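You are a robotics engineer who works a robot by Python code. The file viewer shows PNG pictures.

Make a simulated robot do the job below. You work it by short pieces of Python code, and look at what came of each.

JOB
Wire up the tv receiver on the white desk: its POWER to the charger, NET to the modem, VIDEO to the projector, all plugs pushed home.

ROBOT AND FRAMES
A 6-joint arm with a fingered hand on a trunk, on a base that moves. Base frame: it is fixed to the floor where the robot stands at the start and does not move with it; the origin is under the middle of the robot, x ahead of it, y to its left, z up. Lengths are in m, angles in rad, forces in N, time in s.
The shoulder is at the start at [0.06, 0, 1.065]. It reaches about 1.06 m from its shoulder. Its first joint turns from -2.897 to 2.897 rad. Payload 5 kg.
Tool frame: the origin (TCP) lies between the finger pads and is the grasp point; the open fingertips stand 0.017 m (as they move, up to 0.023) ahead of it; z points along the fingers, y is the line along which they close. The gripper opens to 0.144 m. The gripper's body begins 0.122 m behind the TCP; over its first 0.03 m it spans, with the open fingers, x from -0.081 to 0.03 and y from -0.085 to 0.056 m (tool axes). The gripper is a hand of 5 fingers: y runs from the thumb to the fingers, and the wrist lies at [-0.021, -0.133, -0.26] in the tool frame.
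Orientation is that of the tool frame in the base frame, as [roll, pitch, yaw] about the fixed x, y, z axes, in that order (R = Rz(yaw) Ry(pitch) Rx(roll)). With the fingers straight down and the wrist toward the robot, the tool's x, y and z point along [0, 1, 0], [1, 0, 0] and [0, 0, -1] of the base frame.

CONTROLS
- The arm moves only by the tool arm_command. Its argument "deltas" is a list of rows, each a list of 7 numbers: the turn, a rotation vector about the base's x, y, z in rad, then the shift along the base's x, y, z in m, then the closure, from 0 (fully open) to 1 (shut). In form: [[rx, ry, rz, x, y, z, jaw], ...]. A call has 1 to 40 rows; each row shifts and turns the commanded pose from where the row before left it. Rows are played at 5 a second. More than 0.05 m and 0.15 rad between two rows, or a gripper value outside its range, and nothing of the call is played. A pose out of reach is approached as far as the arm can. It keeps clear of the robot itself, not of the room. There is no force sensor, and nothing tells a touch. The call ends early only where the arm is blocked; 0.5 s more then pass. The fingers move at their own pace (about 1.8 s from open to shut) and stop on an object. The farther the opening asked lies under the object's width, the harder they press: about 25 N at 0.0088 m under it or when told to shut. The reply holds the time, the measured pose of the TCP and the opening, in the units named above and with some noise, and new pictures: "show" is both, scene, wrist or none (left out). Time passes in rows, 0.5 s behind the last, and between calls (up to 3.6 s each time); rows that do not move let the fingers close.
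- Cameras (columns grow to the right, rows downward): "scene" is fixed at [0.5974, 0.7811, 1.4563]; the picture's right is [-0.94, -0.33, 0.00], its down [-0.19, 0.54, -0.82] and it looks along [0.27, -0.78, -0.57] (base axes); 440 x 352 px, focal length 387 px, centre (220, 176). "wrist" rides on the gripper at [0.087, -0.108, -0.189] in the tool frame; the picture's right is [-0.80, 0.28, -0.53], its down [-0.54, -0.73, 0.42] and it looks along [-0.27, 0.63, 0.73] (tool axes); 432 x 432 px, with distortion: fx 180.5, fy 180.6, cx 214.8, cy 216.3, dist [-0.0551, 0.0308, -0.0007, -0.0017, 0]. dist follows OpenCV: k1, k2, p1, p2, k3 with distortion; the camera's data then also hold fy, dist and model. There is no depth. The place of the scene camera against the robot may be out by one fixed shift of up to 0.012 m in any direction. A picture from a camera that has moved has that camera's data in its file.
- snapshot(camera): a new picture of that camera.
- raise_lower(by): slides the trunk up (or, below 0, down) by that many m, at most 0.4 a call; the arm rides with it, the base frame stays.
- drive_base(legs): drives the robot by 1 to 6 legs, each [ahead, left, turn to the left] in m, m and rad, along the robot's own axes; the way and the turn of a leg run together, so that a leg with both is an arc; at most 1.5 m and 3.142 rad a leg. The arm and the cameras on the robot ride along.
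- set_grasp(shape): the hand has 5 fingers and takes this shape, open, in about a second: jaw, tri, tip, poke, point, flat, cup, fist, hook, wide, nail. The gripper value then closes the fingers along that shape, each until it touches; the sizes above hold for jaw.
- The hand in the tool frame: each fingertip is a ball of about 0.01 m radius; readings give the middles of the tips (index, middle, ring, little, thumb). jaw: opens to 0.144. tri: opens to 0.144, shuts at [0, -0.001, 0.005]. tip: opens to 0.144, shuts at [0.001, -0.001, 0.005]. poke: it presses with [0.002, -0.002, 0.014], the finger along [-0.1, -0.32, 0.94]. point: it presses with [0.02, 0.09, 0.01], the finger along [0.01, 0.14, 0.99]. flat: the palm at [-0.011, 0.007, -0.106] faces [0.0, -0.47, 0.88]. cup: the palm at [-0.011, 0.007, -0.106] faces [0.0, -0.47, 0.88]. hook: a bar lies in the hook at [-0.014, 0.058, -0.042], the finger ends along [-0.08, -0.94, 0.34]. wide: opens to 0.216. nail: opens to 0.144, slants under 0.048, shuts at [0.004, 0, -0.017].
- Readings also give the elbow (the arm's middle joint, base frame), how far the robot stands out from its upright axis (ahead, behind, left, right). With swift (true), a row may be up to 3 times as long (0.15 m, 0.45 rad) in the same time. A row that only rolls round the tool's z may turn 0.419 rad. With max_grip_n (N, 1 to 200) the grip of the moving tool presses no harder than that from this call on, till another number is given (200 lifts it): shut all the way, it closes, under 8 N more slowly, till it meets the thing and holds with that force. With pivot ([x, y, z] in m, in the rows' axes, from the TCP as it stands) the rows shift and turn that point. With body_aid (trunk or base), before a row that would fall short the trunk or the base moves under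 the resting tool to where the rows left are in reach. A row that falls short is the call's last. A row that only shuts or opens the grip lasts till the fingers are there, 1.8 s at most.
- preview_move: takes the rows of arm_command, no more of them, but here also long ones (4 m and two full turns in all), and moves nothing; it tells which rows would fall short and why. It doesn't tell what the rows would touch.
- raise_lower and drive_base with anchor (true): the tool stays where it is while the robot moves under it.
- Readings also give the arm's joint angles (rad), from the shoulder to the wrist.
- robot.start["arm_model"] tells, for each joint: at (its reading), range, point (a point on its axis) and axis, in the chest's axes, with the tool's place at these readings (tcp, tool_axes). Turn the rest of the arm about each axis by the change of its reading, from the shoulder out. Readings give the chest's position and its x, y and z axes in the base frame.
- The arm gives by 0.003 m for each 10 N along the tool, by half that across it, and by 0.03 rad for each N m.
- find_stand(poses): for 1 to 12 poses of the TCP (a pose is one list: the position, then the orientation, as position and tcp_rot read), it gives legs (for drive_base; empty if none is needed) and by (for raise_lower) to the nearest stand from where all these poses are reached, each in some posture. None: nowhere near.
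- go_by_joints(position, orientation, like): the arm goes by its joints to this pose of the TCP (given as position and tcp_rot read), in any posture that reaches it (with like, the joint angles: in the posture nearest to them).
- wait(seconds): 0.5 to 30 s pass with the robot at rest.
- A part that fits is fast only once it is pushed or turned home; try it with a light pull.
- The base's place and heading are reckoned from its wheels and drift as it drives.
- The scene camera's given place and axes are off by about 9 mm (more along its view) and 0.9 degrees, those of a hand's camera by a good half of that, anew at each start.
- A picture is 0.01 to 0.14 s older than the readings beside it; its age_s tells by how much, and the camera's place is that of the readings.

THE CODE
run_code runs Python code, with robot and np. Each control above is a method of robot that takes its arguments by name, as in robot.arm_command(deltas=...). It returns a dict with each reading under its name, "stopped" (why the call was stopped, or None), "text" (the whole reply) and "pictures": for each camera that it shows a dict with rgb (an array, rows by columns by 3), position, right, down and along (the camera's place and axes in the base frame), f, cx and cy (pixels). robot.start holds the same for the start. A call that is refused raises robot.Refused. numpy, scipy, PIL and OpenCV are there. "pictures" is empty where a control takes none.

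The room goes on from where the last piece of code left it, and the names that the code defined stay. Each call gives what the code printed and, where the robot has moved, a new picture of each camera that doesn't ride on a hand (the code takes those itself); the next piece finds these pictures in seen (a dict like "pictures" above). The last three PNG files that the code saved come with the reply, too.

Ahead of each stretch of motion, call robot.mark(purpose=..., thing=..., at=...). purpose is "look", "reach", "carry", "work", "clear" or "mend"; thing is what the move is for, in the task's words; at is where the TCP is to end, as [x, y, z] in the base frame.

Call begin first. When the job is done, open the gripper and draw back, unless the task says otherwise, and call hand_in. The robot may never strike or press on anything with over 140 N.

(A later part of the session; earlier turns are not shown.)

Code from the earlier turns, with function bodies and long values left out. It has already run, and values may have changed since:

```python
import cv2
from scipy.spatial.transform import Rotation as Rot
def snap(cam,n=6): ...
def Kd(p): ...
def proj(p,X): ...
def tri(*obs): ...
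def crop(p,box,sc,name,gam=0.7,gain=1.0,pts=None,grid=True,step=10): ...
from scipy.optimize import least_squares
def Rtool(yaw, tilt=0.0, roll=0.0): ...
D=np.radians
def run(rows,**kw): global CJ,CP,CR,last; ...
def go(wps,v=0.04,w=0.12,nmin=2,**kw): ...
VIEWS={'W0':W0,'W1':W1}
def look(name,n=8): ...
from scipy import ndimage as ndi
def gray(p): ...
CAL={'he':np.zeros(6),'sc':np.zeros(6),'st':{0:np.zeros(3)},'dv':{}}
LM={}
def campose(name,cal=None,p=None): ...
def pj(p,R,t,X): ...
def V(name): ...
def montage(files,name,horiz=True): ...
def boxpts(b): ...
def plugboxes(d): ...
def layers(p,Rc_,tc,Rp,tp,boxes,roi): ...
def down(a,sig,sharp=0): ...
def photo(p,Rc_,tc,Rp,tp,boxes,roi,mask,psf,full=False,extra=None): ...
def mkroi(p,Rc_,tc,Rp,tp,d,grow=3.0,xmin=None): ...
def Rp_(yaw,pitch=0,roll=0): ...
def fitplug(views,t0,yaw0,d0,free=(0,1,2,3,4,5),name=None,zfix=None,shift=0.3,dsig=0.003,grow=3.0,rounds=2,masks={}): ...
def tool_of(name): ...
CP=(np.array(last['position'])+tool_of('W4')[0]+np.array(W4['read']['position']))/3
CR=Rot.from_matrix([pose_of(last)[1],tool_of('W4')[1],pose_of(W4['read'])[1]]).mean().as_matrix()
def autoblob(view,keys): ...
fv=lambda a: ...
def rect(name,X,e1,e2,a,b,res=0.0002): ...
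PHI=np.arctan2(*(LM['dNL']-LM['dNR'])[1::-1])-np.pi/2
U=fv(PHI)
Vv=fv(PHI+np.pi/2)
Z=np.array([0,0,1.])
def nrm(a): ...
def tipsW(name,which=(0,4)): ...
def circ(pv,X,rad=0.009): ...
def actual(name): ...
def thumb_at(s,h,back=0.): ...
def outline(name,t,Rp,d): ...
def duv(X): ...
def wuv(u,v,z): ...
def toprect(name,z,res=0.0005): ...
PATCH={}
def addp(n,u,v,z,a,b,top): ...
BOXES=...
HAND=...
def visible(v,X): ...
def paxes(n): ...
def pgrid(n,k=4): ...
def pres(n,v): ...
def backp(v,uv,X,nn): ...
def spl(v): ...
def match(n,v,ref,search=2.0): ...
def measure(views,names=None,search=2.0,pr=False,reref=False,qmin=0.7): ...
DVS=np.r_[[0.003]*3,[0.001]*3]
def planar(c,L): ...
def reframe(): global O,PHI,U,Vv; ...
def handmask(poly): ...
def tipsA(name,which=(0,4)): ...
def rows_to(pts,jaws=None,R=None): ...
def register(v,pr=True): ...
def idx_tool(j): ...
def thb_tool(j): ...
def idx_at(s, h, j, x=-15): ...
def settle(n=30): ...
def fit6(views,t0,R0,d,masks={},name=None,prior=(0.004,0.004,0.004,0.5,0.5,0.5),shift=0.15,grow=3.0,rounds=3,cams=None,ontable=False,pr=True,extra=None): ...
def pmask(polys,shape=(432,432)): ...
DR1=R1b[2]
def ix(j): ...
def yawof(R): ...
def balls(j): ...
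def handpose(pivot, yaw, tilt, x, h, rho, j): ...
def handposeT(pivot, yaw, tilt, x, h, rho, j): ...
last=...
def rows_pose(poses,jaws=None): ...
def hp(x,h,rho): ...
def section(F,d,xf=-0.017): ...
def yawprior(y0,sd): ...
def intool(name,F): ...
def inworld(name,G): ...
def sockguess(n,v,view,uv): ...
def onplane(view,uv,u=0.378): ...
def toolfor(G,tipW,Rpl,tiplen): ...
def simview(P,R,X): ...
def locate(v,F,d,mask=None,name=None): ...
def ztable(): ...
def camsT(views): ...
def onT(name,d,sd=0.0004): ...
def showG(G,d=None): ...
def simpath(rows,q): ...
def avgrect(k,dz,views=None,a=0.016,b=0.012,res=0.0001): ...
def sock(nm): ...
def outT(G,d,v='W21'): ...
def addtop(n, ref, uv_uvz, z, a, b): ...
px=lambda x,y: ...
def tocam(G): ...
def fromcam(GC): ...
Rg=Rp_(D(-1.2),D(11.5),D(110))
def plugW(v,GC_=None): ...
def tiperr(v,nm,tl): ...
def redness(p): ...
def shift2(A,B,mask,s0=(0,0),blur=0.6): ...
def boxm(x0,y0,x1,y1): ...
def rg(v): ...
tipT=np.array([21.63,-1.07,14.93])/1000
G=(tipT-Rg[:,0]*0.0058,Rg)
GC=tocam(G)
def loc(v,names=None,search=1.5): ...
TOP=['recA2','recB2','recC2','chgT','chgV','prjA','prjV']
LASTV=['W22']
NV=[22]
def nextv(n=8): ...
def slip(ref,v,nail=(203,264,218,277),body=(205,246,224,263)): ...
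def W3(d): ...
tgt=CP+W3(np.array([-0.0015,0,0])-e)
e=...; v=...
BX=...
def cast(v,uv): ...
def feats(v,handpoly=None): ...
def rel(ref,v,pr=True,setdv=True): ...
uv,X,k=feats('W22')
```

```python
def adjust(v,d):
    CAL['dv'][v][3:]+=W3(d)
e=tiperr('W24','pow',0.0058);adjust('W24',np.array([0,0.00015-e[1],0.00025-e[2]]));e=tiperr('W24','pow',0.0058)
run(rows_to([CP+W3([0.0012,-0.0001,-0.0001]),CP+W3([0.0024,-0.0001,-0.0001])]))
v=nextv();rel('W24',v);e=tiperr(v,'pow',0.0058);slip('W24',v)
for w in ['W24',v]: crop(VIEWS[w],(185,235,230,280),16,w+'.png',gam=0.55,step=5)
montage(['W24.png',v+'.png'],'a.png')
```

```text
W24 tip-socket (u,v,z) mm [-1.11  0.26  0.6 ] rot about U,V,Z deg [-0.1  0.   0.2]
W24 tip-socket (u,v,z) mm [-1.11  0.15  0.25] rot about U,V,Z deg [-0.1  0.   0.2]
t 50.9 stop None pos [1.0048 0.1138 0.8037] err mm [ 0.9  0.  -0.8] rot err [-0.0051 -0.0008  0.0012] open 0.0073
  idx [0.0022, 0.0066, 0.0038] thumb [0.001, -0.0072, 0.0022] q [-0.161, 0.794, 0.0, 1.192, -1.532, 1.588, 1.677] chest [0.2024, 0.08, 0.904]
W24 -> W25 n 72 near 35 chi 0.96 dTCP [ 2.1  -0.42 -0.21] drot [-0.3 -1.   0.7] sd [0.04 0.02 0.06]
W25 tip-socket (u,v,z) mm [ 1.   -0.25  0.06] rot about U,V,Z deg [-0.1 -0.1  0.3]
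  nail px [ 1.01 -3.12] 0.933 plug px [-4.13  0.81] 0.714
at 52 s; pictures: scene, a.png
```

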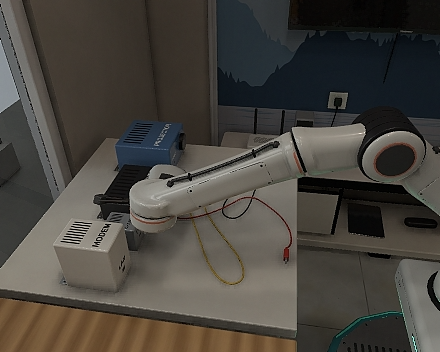

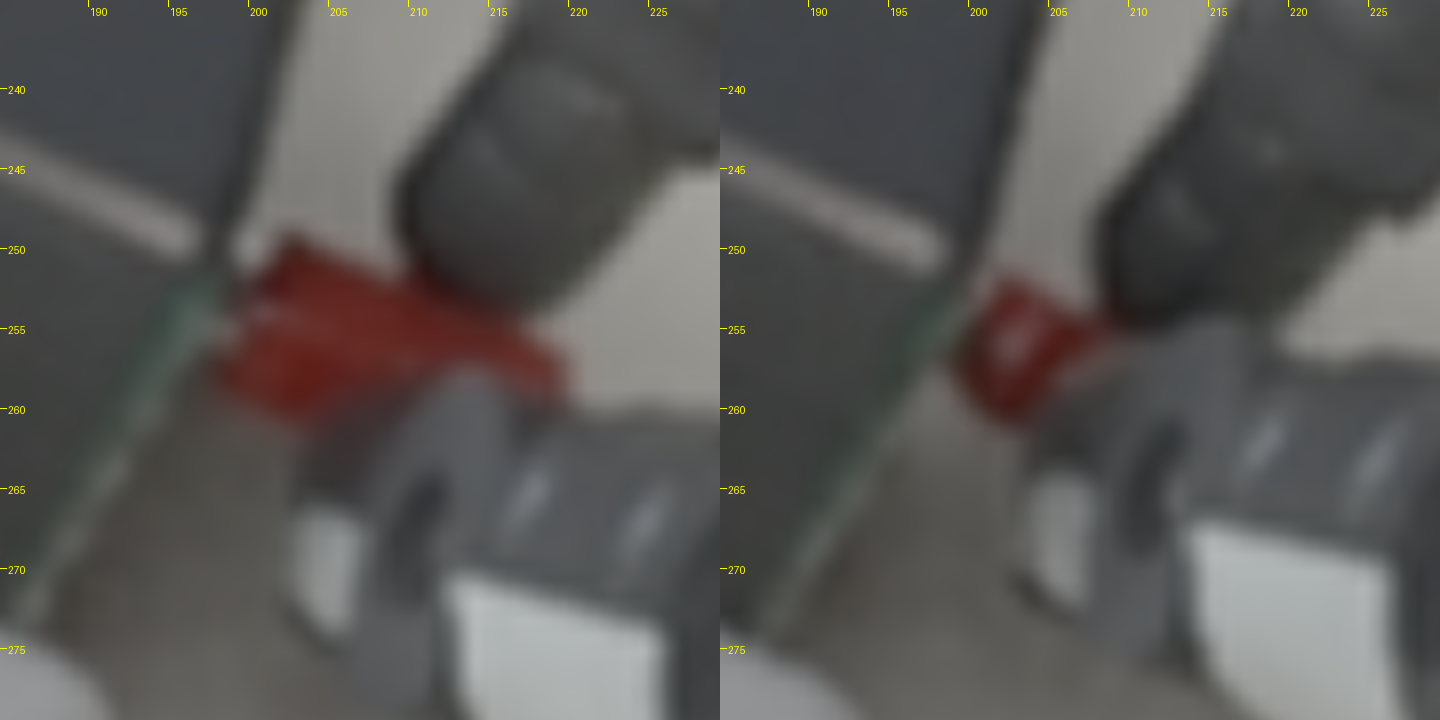

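```python
v=nextv();VIEWS['S'+v[1:]]=snap('scene',8);rel('W25',v)
crop(VIEWS[v],(120,150,432,432),3.4,'a.png',gam=0.6,step=20)
crop(VIEWS[v],(180,230,240,290),16,'c.png',gam=0.55,step=5)
crop(VIEWS['S'+v[1:]],(120,150,310,300),6,'b.png',gam=0.7,step=20)
print(last['text'])
```

```text
W25 -> W26 n 78 near 38 chi 0.14 dTCP [-0.  0.  0.] drot [0. 0. 0.] sd [0.01 0.01 0.02]
clock: 50.9
position: [1.0048, 0.1138, 0.8037]
tcp_rot: [2.785, -0.197, 0.24]
opening: 0.0073
shape: tip
fingertips: [[0.0022, 0.0066, 0.0038], [-0.0126, -0.0026, -0.0835], [-0.0362, -0.0066, -0.0923], [-0.0533, -0.0084, -0.1004], [0.001, -0.0072, 0.0022]]
joint angles: [-0.161, 0.794, 0.0, 1.192, -1.532, 1.588, 1.677]
elbow: [0.5232, 0.1762, 1.1218]
joints allow a turn about the tool's z of: [0.698, -1.396]
trunk travel left (down, up): [-0.313, 0.277]
robot x, y, heading: [0.2032, 0.0818, 0.172]
stands out: [0.858, 0.319, 0.319, 0.319]
chest position: [0.2024, 0.08, 0.904]
chest axes: [[0.985, 0.1723, -0.0017], [-0.1723, 0.9851, -0.0006], [0.0015, 0.0008, 1.0]]
at 52 s; pictures: a.png, c.png, b.png
```

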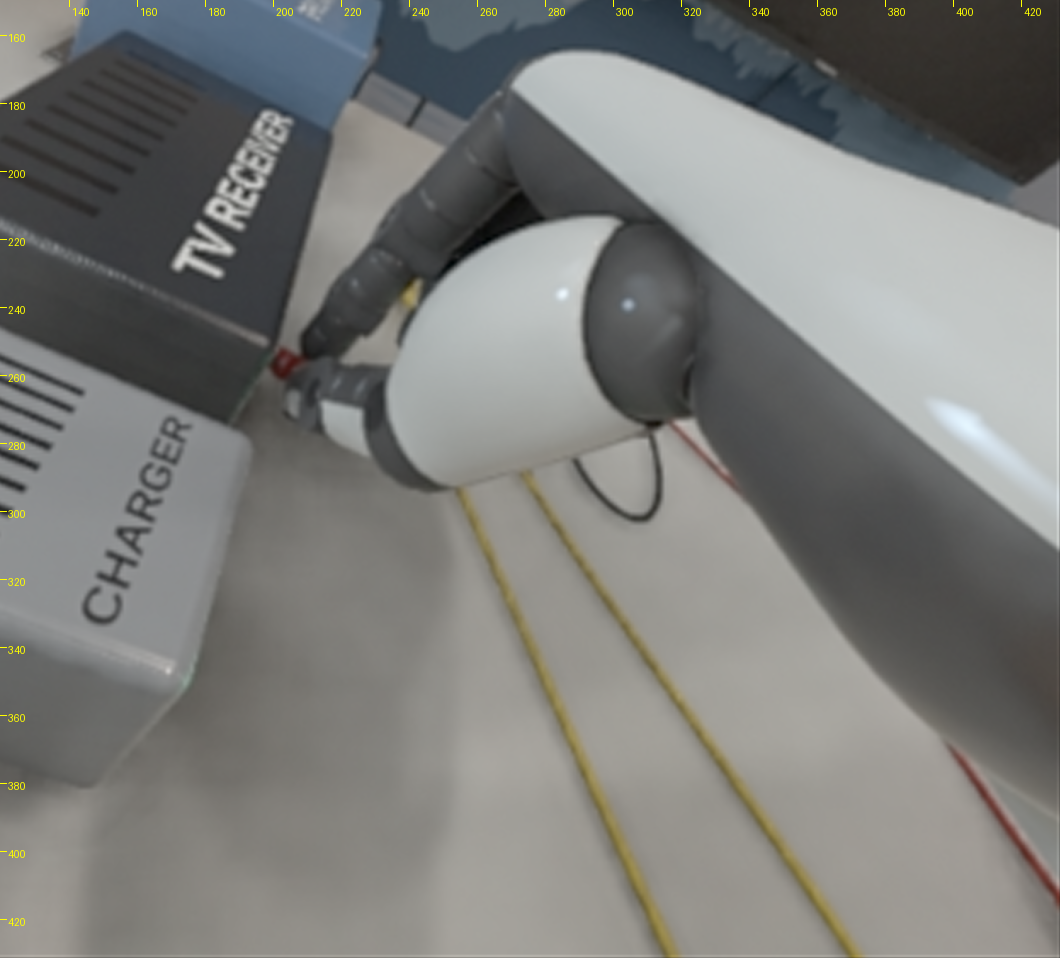

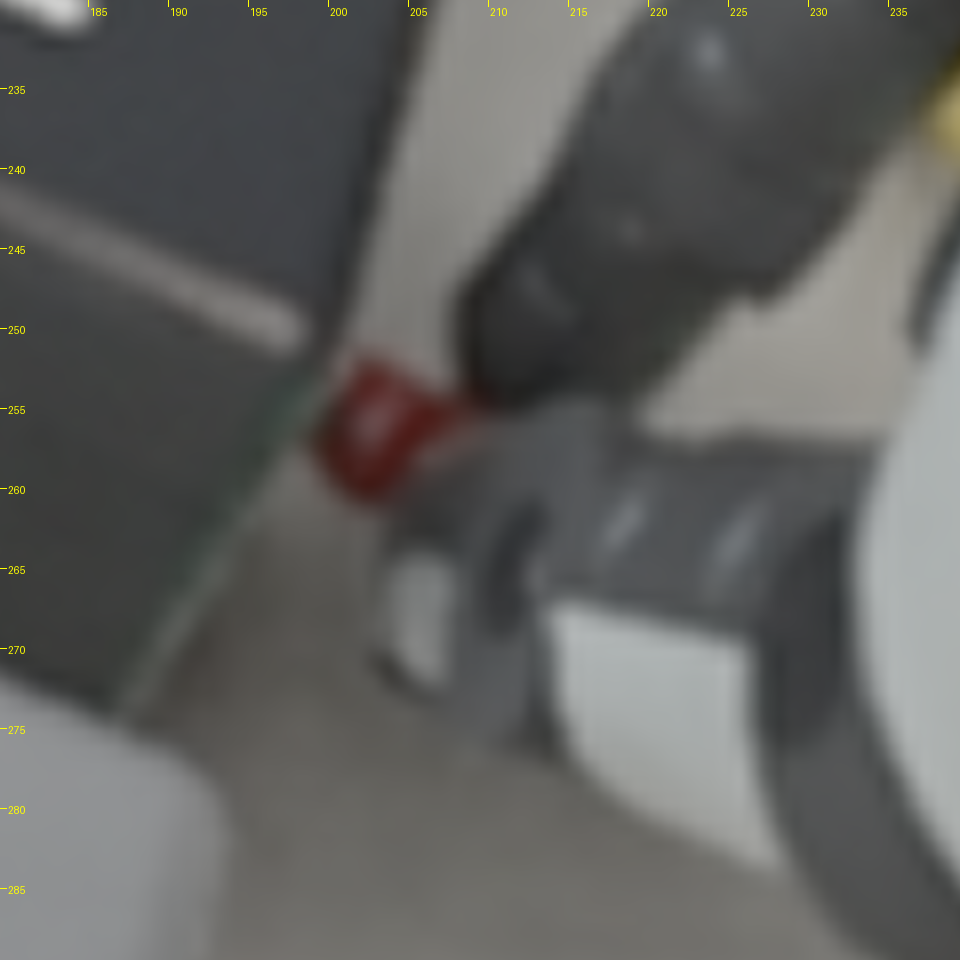

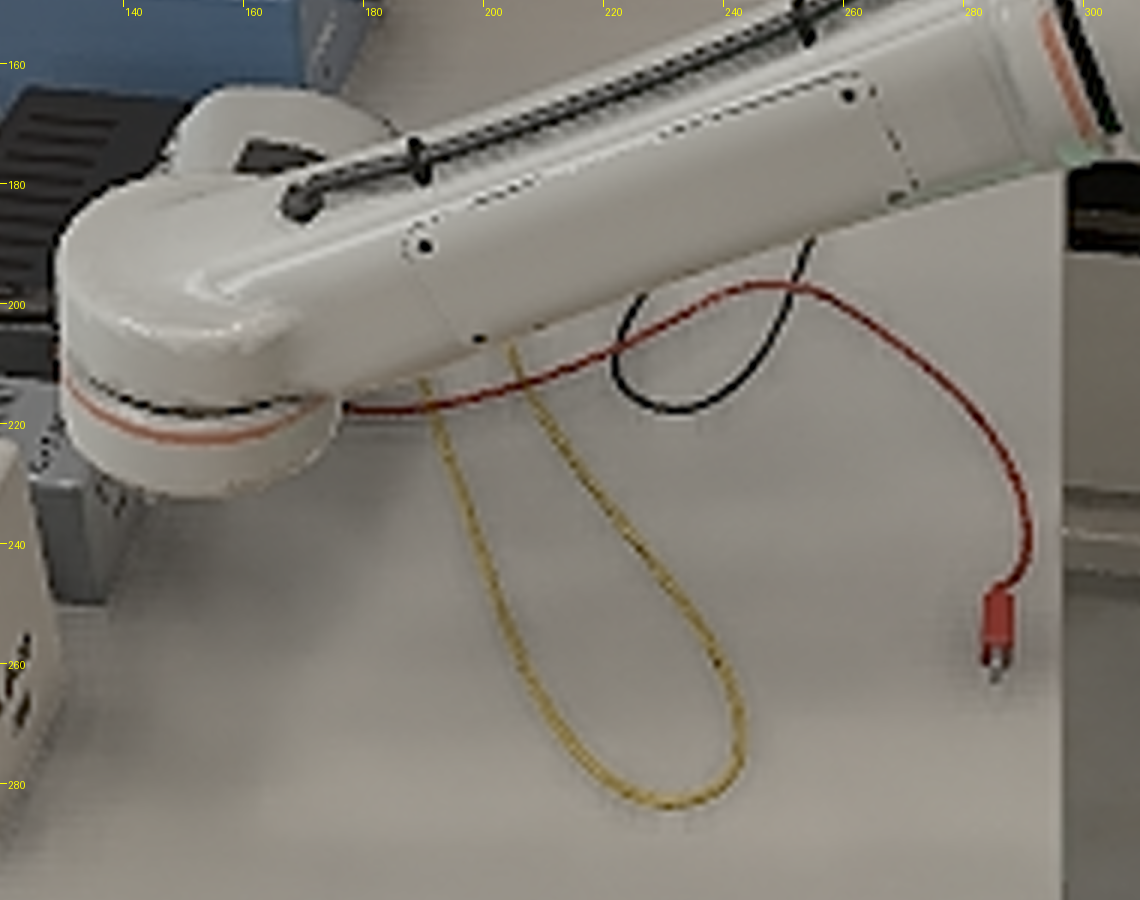

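```python
Pn=wuv(0.27,0.385,0.835);Rn=Rtool(PHI+D(15),D(8),D(0))
robot.mark(purpose='mend',thing='POWER plug of the red lead',at=Pn.tolist())
go([(CP-0.015*U+0.008*Z,CR,1.0,0.012),(Pn,Rn,0.85)],v=0.03,w=0.1)
v=nextv();VIEWS['S'+v[1:]]=snap('scene',8);register(v)
crop(VIEWS[v],(100,150,432,432),3.2,'a.png',gam=0.6,step=20)
crop(VIEWS['S'+v[1:]],(120,150,310,300),6,'b.png',gam=0.7,step=20)
```

```text
t 53.4 stop None pos [0.9228 0.0924 0.8358] err mm [2.1 1.  0.8] rot err [-0.0048 -0.0005  0.0003] open 0.0192
  idx [0.0013, 0.0205, 0.0058] thumb [-0.0002, -0.0217, 0.0034] q [-0.005, 0.384, 0.0, 1.595, -1.045, 1.147, 1.401] chest [0.2021, 0.0797, 0.904]
W27 n 15 rms 0.057 dv [-0.5  0.   0.5  0.1  0.7 -0.3] TCP [0.9213 0.093  0.8356] vs cmd [0.6 1.5 0.6] [-0.0046 -0.0006  0.0005]
at 53 s; pictures: scene, a.png, b.png
```

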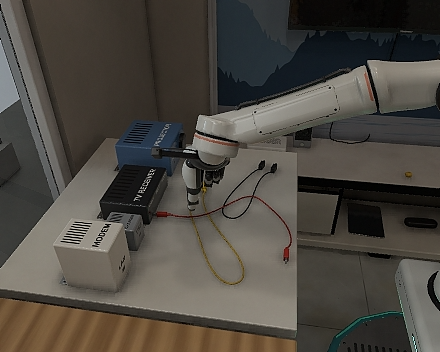

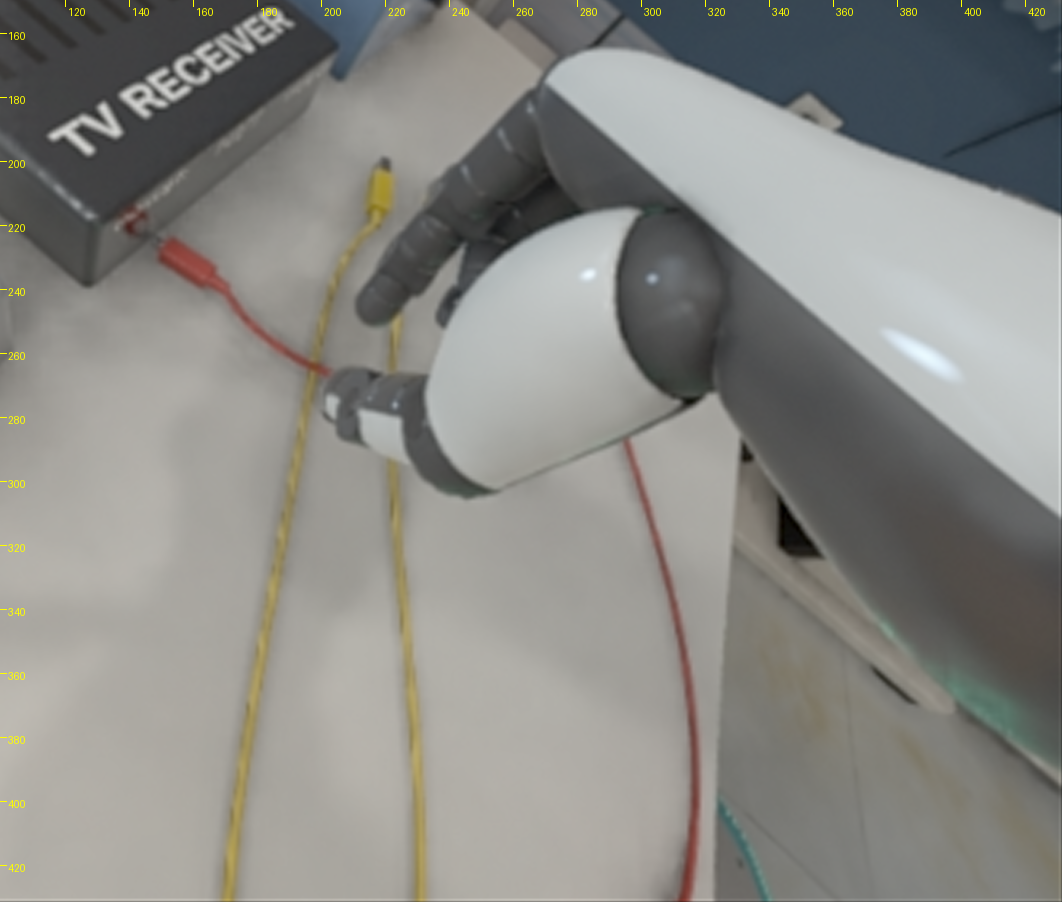

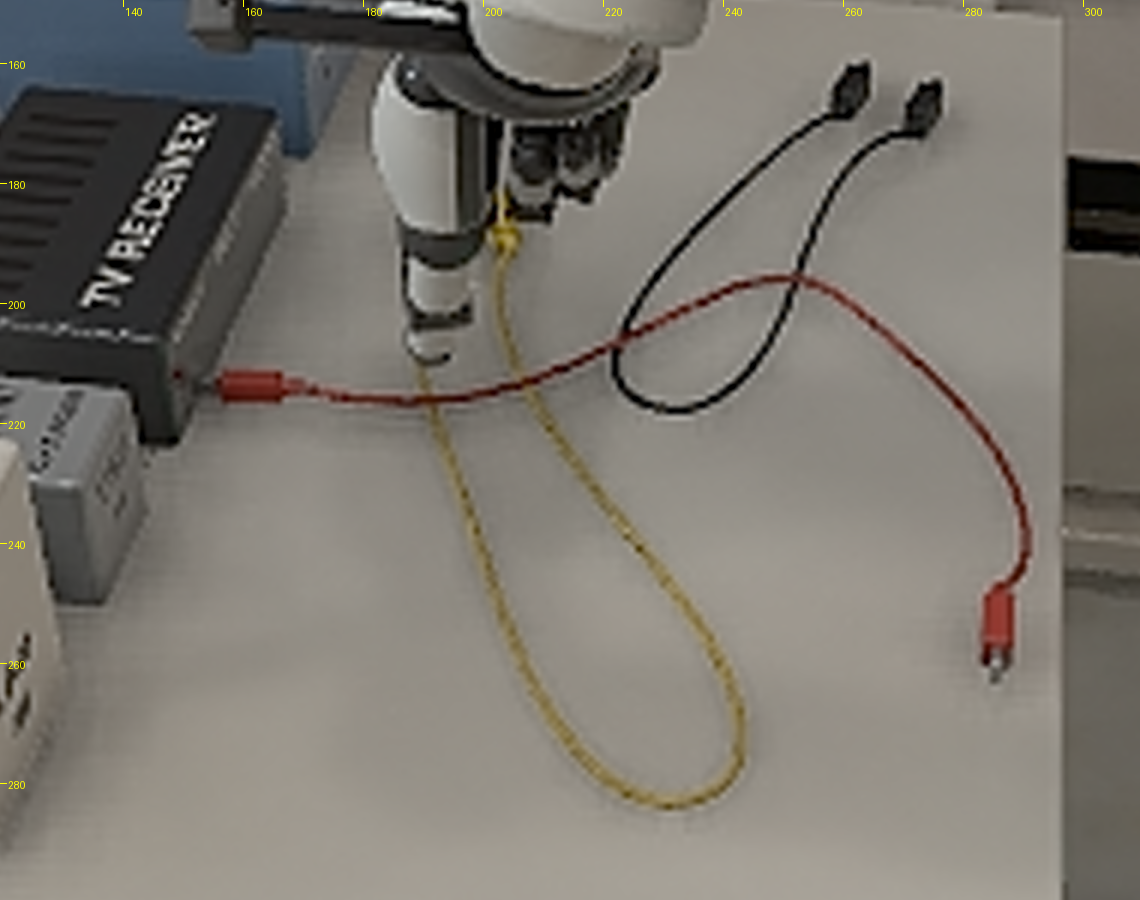

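```python
ZT=0.7605
crop(VIEWS['W27'],(130,205,190,255),16,'a.png',gam=0.6,step=5)
crop(VIEWS['S27'],(142,202,182,227),24,'b.png',gam=0.6,step=5)
montage(['a.png','b.png'],'a.png')
X,e=tri((V('W27'),(151,226.5)),(V('S27'),(156,213.5)));print(duv(X),e)
X0=backp('W27',np.array([151,226.5]),np.array([0,0,0.766]),Z)[0];X1=backp('W27',np.array([165,235.5]),np.array([0,0,0.766]),Z)[0];print(duv(X0),np.degrees(np.arctan2(*(X0-X1)[[1,0]])))
y0=np.arctan2(*(X0-X1)[[1,0]])
for r0 in (0,-45,-90,45):
    t,R,c=fit6(['W27','S27'],X0,Rp_(y0,0,D(r0)),DR1,name='c%d.png'%r0 if r0 in (0,-90) else None,shift=0.1);print('   ',duv(t).round(4),(boxpts(plugboxes(DR1)[1])@R.T+t)[:,2].min().round(4))
```

```text
[0.37105777 0.38127307 0.76994387] [0.0005, 0.0005]
[0.37158811 0.37927046 0.766     ] 19.087358318925762
front [1.0196 0.1066 0.7691] roll -11.0 pitch-up 0.8 yaw 18.5 shifts [[0.04, 0.02], [-0.03, -0.02]] cost 117.5 sd mm [0.27 0.42 0.67] deg [1.7 2.1 1.1]
    [0.3701 0.3818 0.7691] 0.7619
front [1.0197 0.1059 0.7686] roll -42.3 pitch-up -2.1 yaw 15.9 shifts [[0.0, 0.02], [-0.0, -0.04]] cost 198.0 sd mm [0.27 0.23 0.82] deg [1.7 2.1 0.5]
    [0.3701 0.3811 0.7686] 0.7609
front [1.0203 0.1052 0.7675] roll -106.4 pitch-up -0.3 yaw 17.1 shifts [[-0.01, 0.04], [-0.03, -0.08]] cost 129.7 sd mm [0.26 0.72 0.47] deg [2.1 1.  2.3]
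    [0.3705 0.3803 0.7675] 0.7611
front [1.0198 0.1055 0.768 ] roll 55.3 pitch-up -1.9 yaw 15.6 shifts [[-0.03, -0.04], [0.01, -0.07]] cost 196.9 sd mm [0.28 0.83 0.24] deg [2.  0.6 2.5]
    [0.3701 0.3807 0.768 ] 0.7606
at 53 s; pictures: a.png, c0.png, c-90.png
```

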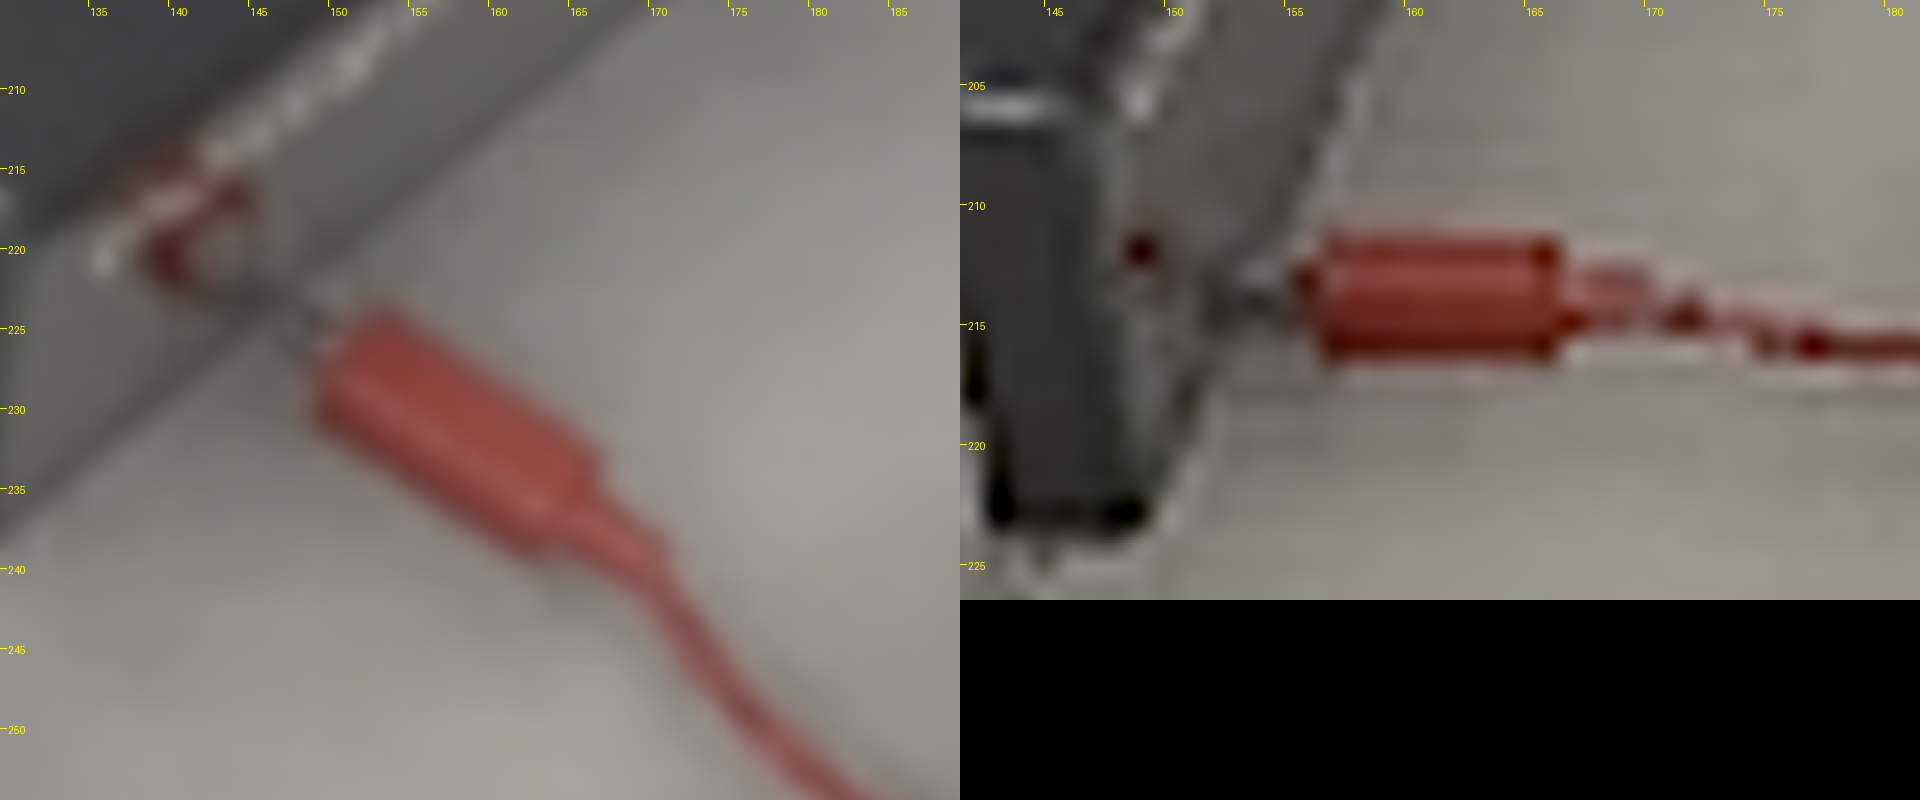

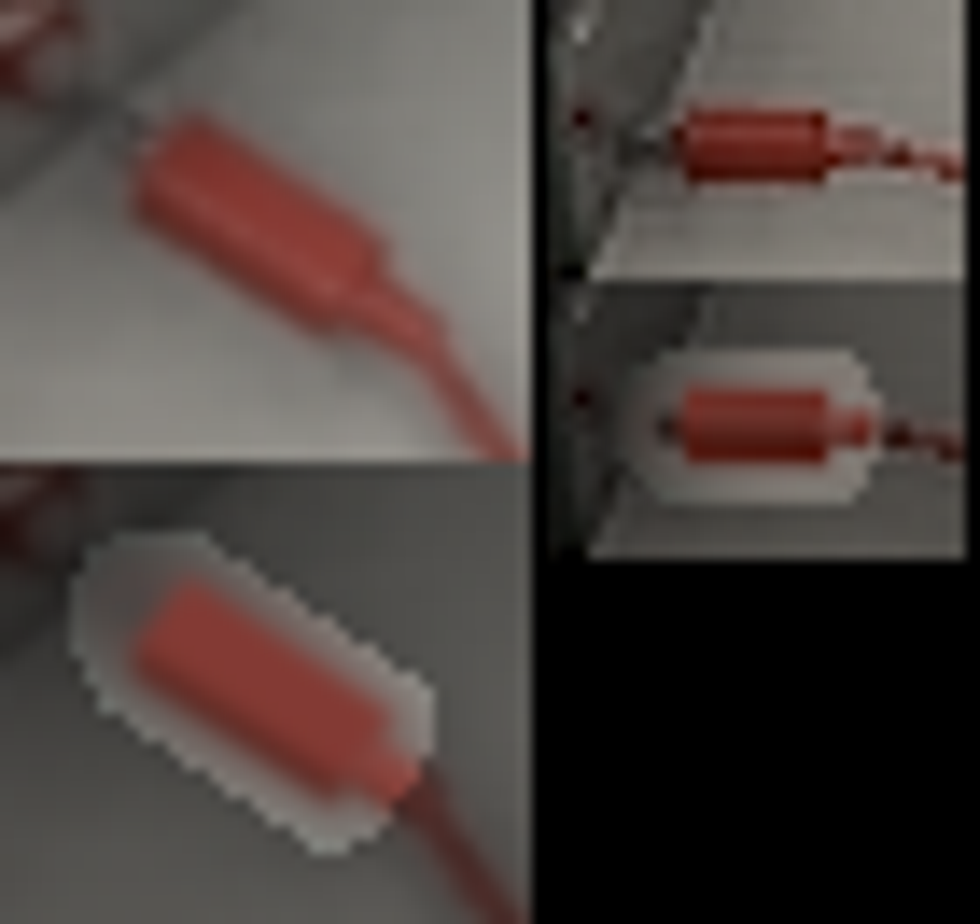

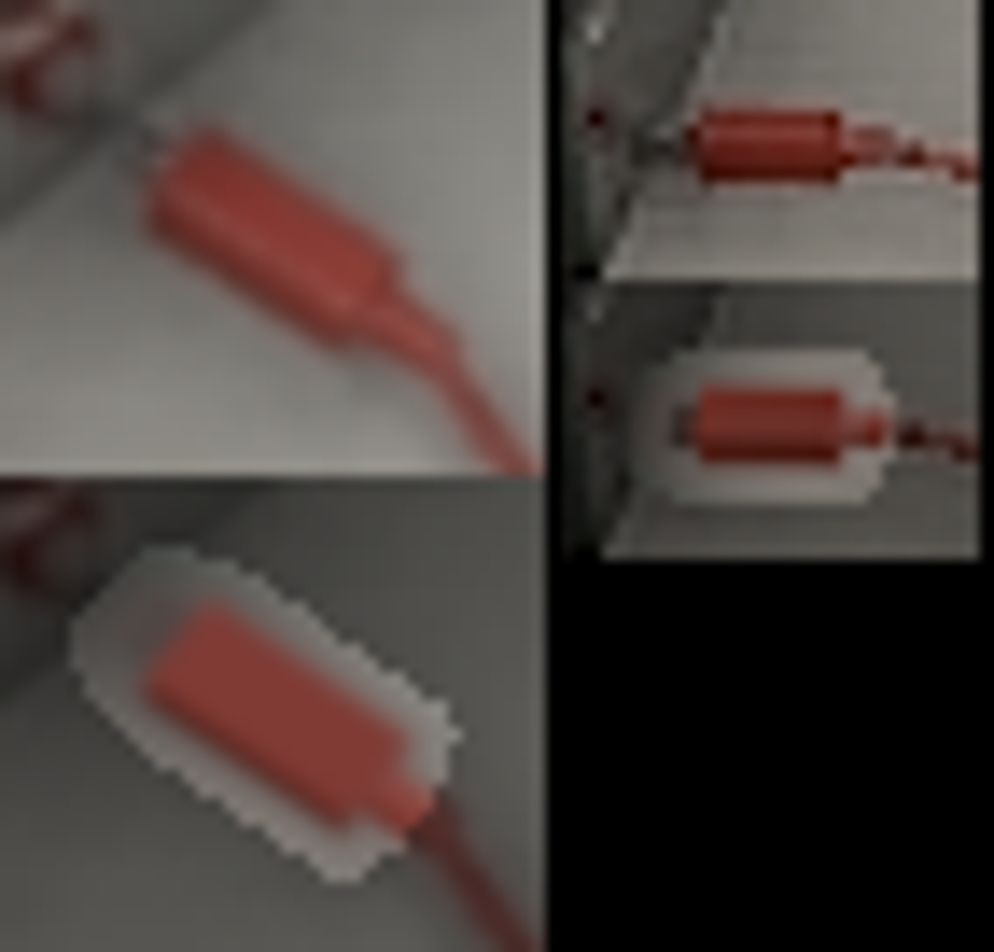

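```python
for v in VIEWS:
    if v[0]=='W' and 'read' in VIEWS[v]:
        r=VIEWS[v]['read'];P,R=actual(v);T=np.array(r['fingertips'])[[0,4]]
        print(v,r['shape'],r['opening'],(T*1000).round(1).tolist(),'h',((T@R.T+P)[:,2]*1000-761.3).round(1),'tilt',round(np.degrees(np.arcsin(R[2,0])),1),'roll',round(np.degrees(np.arcsin(-R[2,1])),1))
fs=[]
for v in ['W7','W8','W9','W10']:
    crop(VIEWS[v],(175,210,255,310),6,v+'.png',gam=0.6,step=10);fs.append(v+'.png')
montage(fs,'a.png');fs=[]
for v in ['S7','S8','S9','S10']:
    crop(VIEWS[v],(240,215,300,275),8,v+'.png',gam=0.6,step=10);fs.append(v+'.png')
montage(fs,'b.png');fs=[]
for v in ['S11','S12','S13','S14']:
    crop(VIEWS[v],(240,215,300,275),8,v+'.png',gam=0.6,step=10);fs.append(v+'.png')
montage(fs,'c.png')
```

```text
W0 jaw 0.1437 [[8.3, 81.0, 4.5], [0.3, -83.0, 3.0]] h [267.7 269.4] tilt 0.1 roll 0.1
Traceback (most recent call last):
  File "code88", line 5, in <module>
    print(v,r['shape'],r['opening'],(T*1000).round(1).tolist(),'h',((T@R.T+P)[:,2]*1000-761.3).round(1),'tilt',round(np.degrees(np.arcsin(R[2,0])),1),'roll',round(np.degrees(np.arcsin(-R[2,1])),1))
            ~^^^^^^^^^
KeyError: 'shape'
at 53 s; pictures: none, as the robot has not moved
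```

```python
for v in VIEWS:
    if v[0]=='W' and 'read' in VIEWS[v] and 'fingertips' in VIEWS[v]['read']:
        r=VIEWS[v]['read'];P,R=actual(v);T=np.array(r['fingertips'])[[0,4]]
        print(v,r.get('shape'),r['opening'],(T*1000).round(1).tolist(),'h',((T@R.T+P)[:,2]*1000-761.3).round(1),'tilt',round(np.degrees(np.arcsin(R[2,0])),1),'roll',round(np.degrees(np.arcsin(-R[2,1])),1))
fs=[]
for v in ['W7','W8','W9','W10']:
    crop(VIEWS[v],(175,210,255,310),6,v+'.png',gam=0.6,step=10);fs.append(v+'.png')
montage(fs,'a.png');fs=[]
for v in ['S7','S8','S9','S10']:
    crop(VIEWS[v],(240,215,300,275),8,v+'.png',gam=0.6,step=10);fs.append(v+'.png')
montage(fs,'b.png');fs=[]
for v in ['S11','S12','S13','S14']:
    crop(VIEWS[v],(240,215,300,275),8,v+'.png',gam=0.6,step=10);fs.append(v+'.png')
montage(fs,'c.png')
```

```text
W0 jaw 0.1437 [[8.3, 81.0, 4.5], [0.3, -83.0, 3.0]] h [267.7 269.4] tilt 0.1 roll 0.1
Traceback (most recent call last):
  File "code89", line 5, in <module>
    print(v,r.get('shape'),r['opening'],(T*1000).round(1).tolist(),'h',((T@R.T+P)[:,2]*1000-761.3).round(1),'tilt',round(np.degrees(np.arcsin(R[2,0])),1),'roll',round(np.degrees(np.arcsin(-R[2,1])),1))
                           ~^^^^^^^^^^^
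KeyError: 'opening'
at 53 s; pictures: none, as the robot has not moved
```

```python
for v in VIEWS:
    if v[0]=='W' and 'read' in VIEWS[v] and 'fingertips' in VIEWS[v]['read']:
        r=VIEWS[v]['read'];P,R=actual(v);T=np.array(r['fingertips'])[[0,4]]
        print(v,r.get('shape'),r.get('opening'),(T*1000).round(1).tolist(),'h',((T@R.T+P)[:,2]*1000-761.3).round(1),'tilt',round(np.degrees(np.arcsin(R[2,0])),1),'roll',round(np.degrees(np.arcsin(-R[2,1])),1))
fs=[]
for v in ['W7','W8','W9','W10']:
    crop(VIEWS[v],(175,210,255,310),6,v+'.png',gam=0.6,step=10);fs.append(v+'.png')
montage(fs,'a.png');fs=[]
for v in ['S7','S8','S9','S10']:
    crop(VIEWS[v],(240,215,300,275),8,v+'.png',gam=0.6,step=10);fs.append(v+'.png')
montage(fs,'b.png');fs=[]
for v in ['S11','S12','S13','S14']:
    crop(VIEWS[v],(240,215,300,275),8,v+'.png',gam=0.6,step=10);fs.append(v+'.png')
montage(fs,'c.png')
```

```text
W0 jaw 0.1437 [[8.3, 81.0, 4.5], [0.3, -83.0, 3.0]] h [267.7 269.4] tilt 0.1 roll 0.1
W1 None None [[0.9, 75.6, 6.3], [0.3, -83.0, 3.0]] h [266.7 270. ] tilt -0.0 roll 0.0
W2 nail 0.0462 [[1.5, 32.1, -15.9], [2.8, -32.8, -17.6]] h [383.8 385.5] tilt -0.3 roll -0.0
W3 nail 0.0424 [[1.5, 32.1, -15.9], [2.4, -32.8, -17.5]] h [384.1 385.8] tilt -0.1 roll 0.1
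W4 nail 0.0424 [[1.5, 32.1, -15.9], [2.4, -32.8, -17.5]] h [223.  224.7] tilt -0.1 roll 0.0
W5 tip 0.0321 [[0.9, 21.8, 5.5], [0.3, -26.4, 3.6]] h [50.3 51.7] tilt 25.2 roll -0.1
W6 tip 0.0288 [[-0.2, 23.5, 5.3], [1.5, -25.6, 4.0]] h [12.1 14.2] tilt 25.0 roll 0.2
W7 tip 0.0284 [[-0.2, 23.5, 5.3], [-0.6, -26.2, 3.4]] h [16.2 17.8] tilt 25.1 roll 0.0
W8 tip 0.0134 [[1.5, 9.6, 4.4], [1.4, -11.7, 3.1]] h [24.  25.1] tilt 25.2 roll -0.0
W8b tip 0.0137 [[1.2, 14.5, 6.2], [-0.2, -18.6, 3.5]] h [23.8 25.4] tilt 25.1 roll -0.4
W9 tip 0.0137 [[1.2, 14.5, 6.2], [-0.2, -18.6, 3.5]] h [24.3 25.9] tilt 25.1 roll -0.4
W10 tip 0.0137 [[0.8, 16.7, 7.2], [-0.2, -18.6, 3.5]] h [18.9 21.8] tilt 25.1 roll 0.0
W11 nail 0.1035 [[-0.1, 59.7, 5.8], [-0.4, -61.3, 4.5]] h [27.2 28. ] tilt 25.0 roll -0.1
W12 nail 0.1 [[0.8, 60.8, 4.4], [0.0, -63.9, 3.7]] h [21.7 20.6] tilt 25.1 roll -0.6
W13 nail 0.1046 [[-0.5, 62.3, 6.1], [0.0, -63.9, 3.7]] h [18.2 19.9] tilt 25.0 roll -0.3
W14 nail 0.0982 [[0.3, 59.9, 4.7], [0.0, -63.9, 3.7]] h [15.3 16.1] tilt 25.0 roll 0.0
W15 tip 0.0094 [[2.0, 16.2, 6.0], [-0.2, -17.2, 5.1]] h [18.3 28.4] tilt 7.7 roll 16.6
W16 tip 0.0099 [[2.0, 16.2, 6.0], [-0.2, -17.2, 5.1]] h [13.5 21.6] tilt 7.8 roll 13.0
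W17 tip 0.0118 [[1.6, 14.5, 6.0], [1.2, -16.7, 4.3]] h [11.4 18.7] tilt 7.9 roll 10.6
W18 tip 0.0108 [[1.5, 15.8, 6.4], [-0.6, -16.9, 5.1]] h [12.5 11.9] tilt 7.9 roll -2.7
W19 tip 0.0105 [[2.1, 13.9, 5.6], [1.3, -15.8, 3.9]] h [13.  13.2] tilt 7.9 roll -2.6
W20 tip 0.0104 [[0.6, 13.9, 5.3], [0.7, -14.6, 3.9]] h [27.3 27.3] tilt 7.8 roll -2.8
W21 tip 0.0105 [[0.6, 13.9, 5.3], [0.5, -14.2, 5.1]] h [51.4 42.6] tilt 12.3 roll -18.5
W22 tip 0.0094 [[1.0, 15.0, 5.9], [0.4, -13.6, 4.0]] h [42.8 34.7] tilt 11.1 roll -19.9
W23 tip 0.0094 [[1.0, 15.0, 5.9], [0.4, -13.6, 4.0]] h [41.8 33.7] tilt 11.2 roll -20.0
W24 tip 0.0094 [[1.0, 15.0, 5.9], [0.4, -13.6, 4.0]] h [42.8 34.8] tilt 11.2 roll -19.9
W25 tip 0.0073 [[2.2, 6.6, 3.8], [1.0, -7.2, 2.2]] h [42.  38.5] tilt 11.3 roll -19.9
W26 tip 0.0073 [[2.2, 6.6, 3.8], [1.0, -7.2, 2.2]] h [42.  38.5] tilt 11.3 roll -19.9
W27 tip 0.0192 [[1.3, 20.5, 5.8], [-0.2, -21.7, 3.4]] h [68.8 70.8] tilt 7.9 roll -0.3
at 53 s; pictures: a.png, b.png, c.png
```

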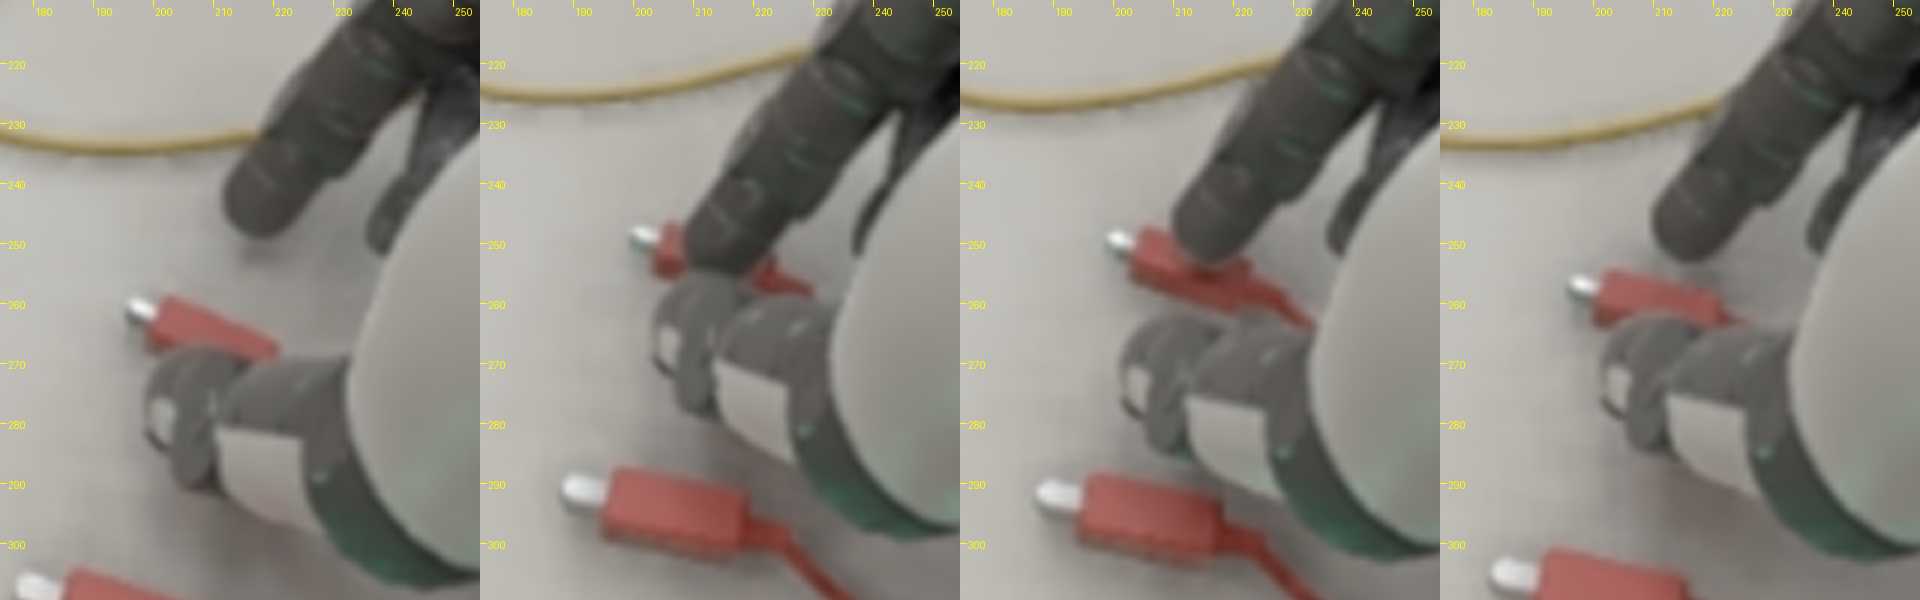

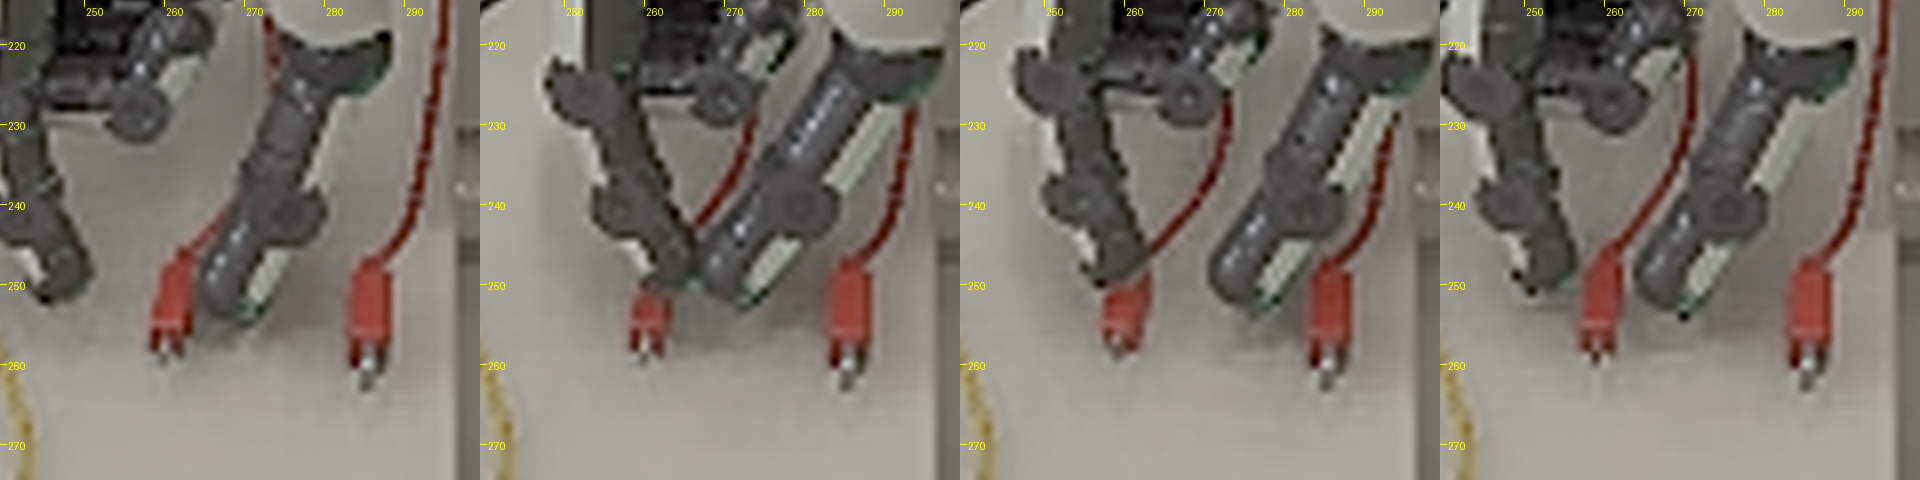

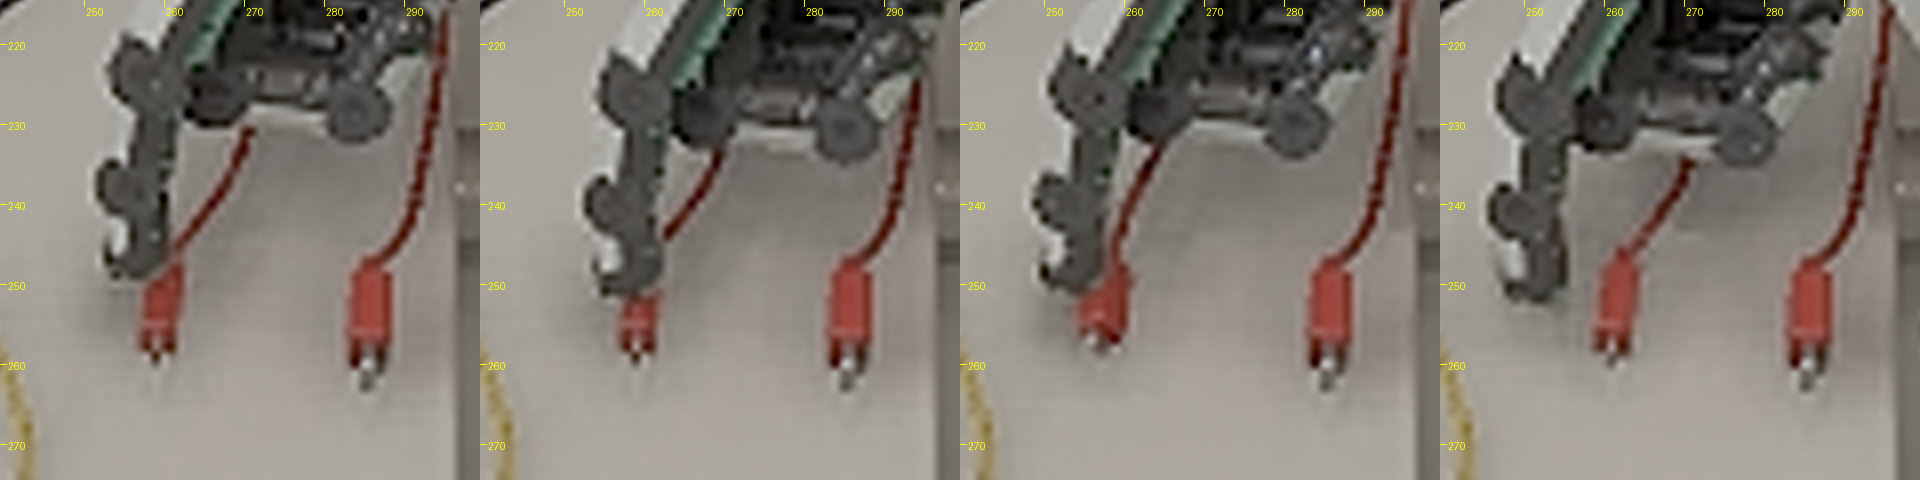

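```python
fs=[]
for v in ['W3','W4','W5','W27']:
    T=tipsA(v);uv=proj(V(v),T);c=uv.mean(0).round().astype(int)
    crop(VIEWS[v],(c[0]-30,c[1]-45,c[0]+30,c[1]+45),8,v+'.png',gam=0.55,step=10,pts=circ(V(v),T,0.01));fs.append(v+'.png')
montage(fs,'a.png');fs=[]
for v in ['S16','S17','S18','S19']:
    T=tipsA('W'+v[1:]);c=proj(V(v),T).mean(0).round().astype(int)
    crop(VIEWS[v],(c[0]-22,c[1]-25,c[0]+22,c[1]+15),11,v+'.png',gam=0.55,step=10,pts=circ(V(v),T,0.01));fs.append(v+'.png')
montage(fs,'b.png')
print(robot.start['text'])
```

```text
clock: 0.0
position: [0.4814, -0.4303, 1.0347]
tcp_rot: [-3.14, -0.001, 1.572]
opening: 0.1437
shape: jaw
fingertips: [[0.0083, 0.081, 0.0045], [-0.0167, 0.082, 0.006], [-0.0397, 0.0831, -0.0007], [-0.061, 0.0799, -0.0259], [0.0003, -0.083, 0.003]]
joint angles: [1.004, 0.276, 0.0, 1.635, 0.36, 1.127, -1.627]
elbow: [0.1351, -0.1122, 1.3935]
trunk travel left (down, up): [-0.474, 0.116]
robot x, y, heading: [-0.0002, -0.0008, -0.001]
stands out: [0.588, 0.319, 0.319, 0.519]
chest position: [0.0012, -0.0018, 1.0655]
chest axes: [[1.0, 0.0, -0.0005], [0.0, 1.0, 0.0008], [0.0005, -0.0008, 1.0]]
at 53 s; pictures: a.png, b.png
```

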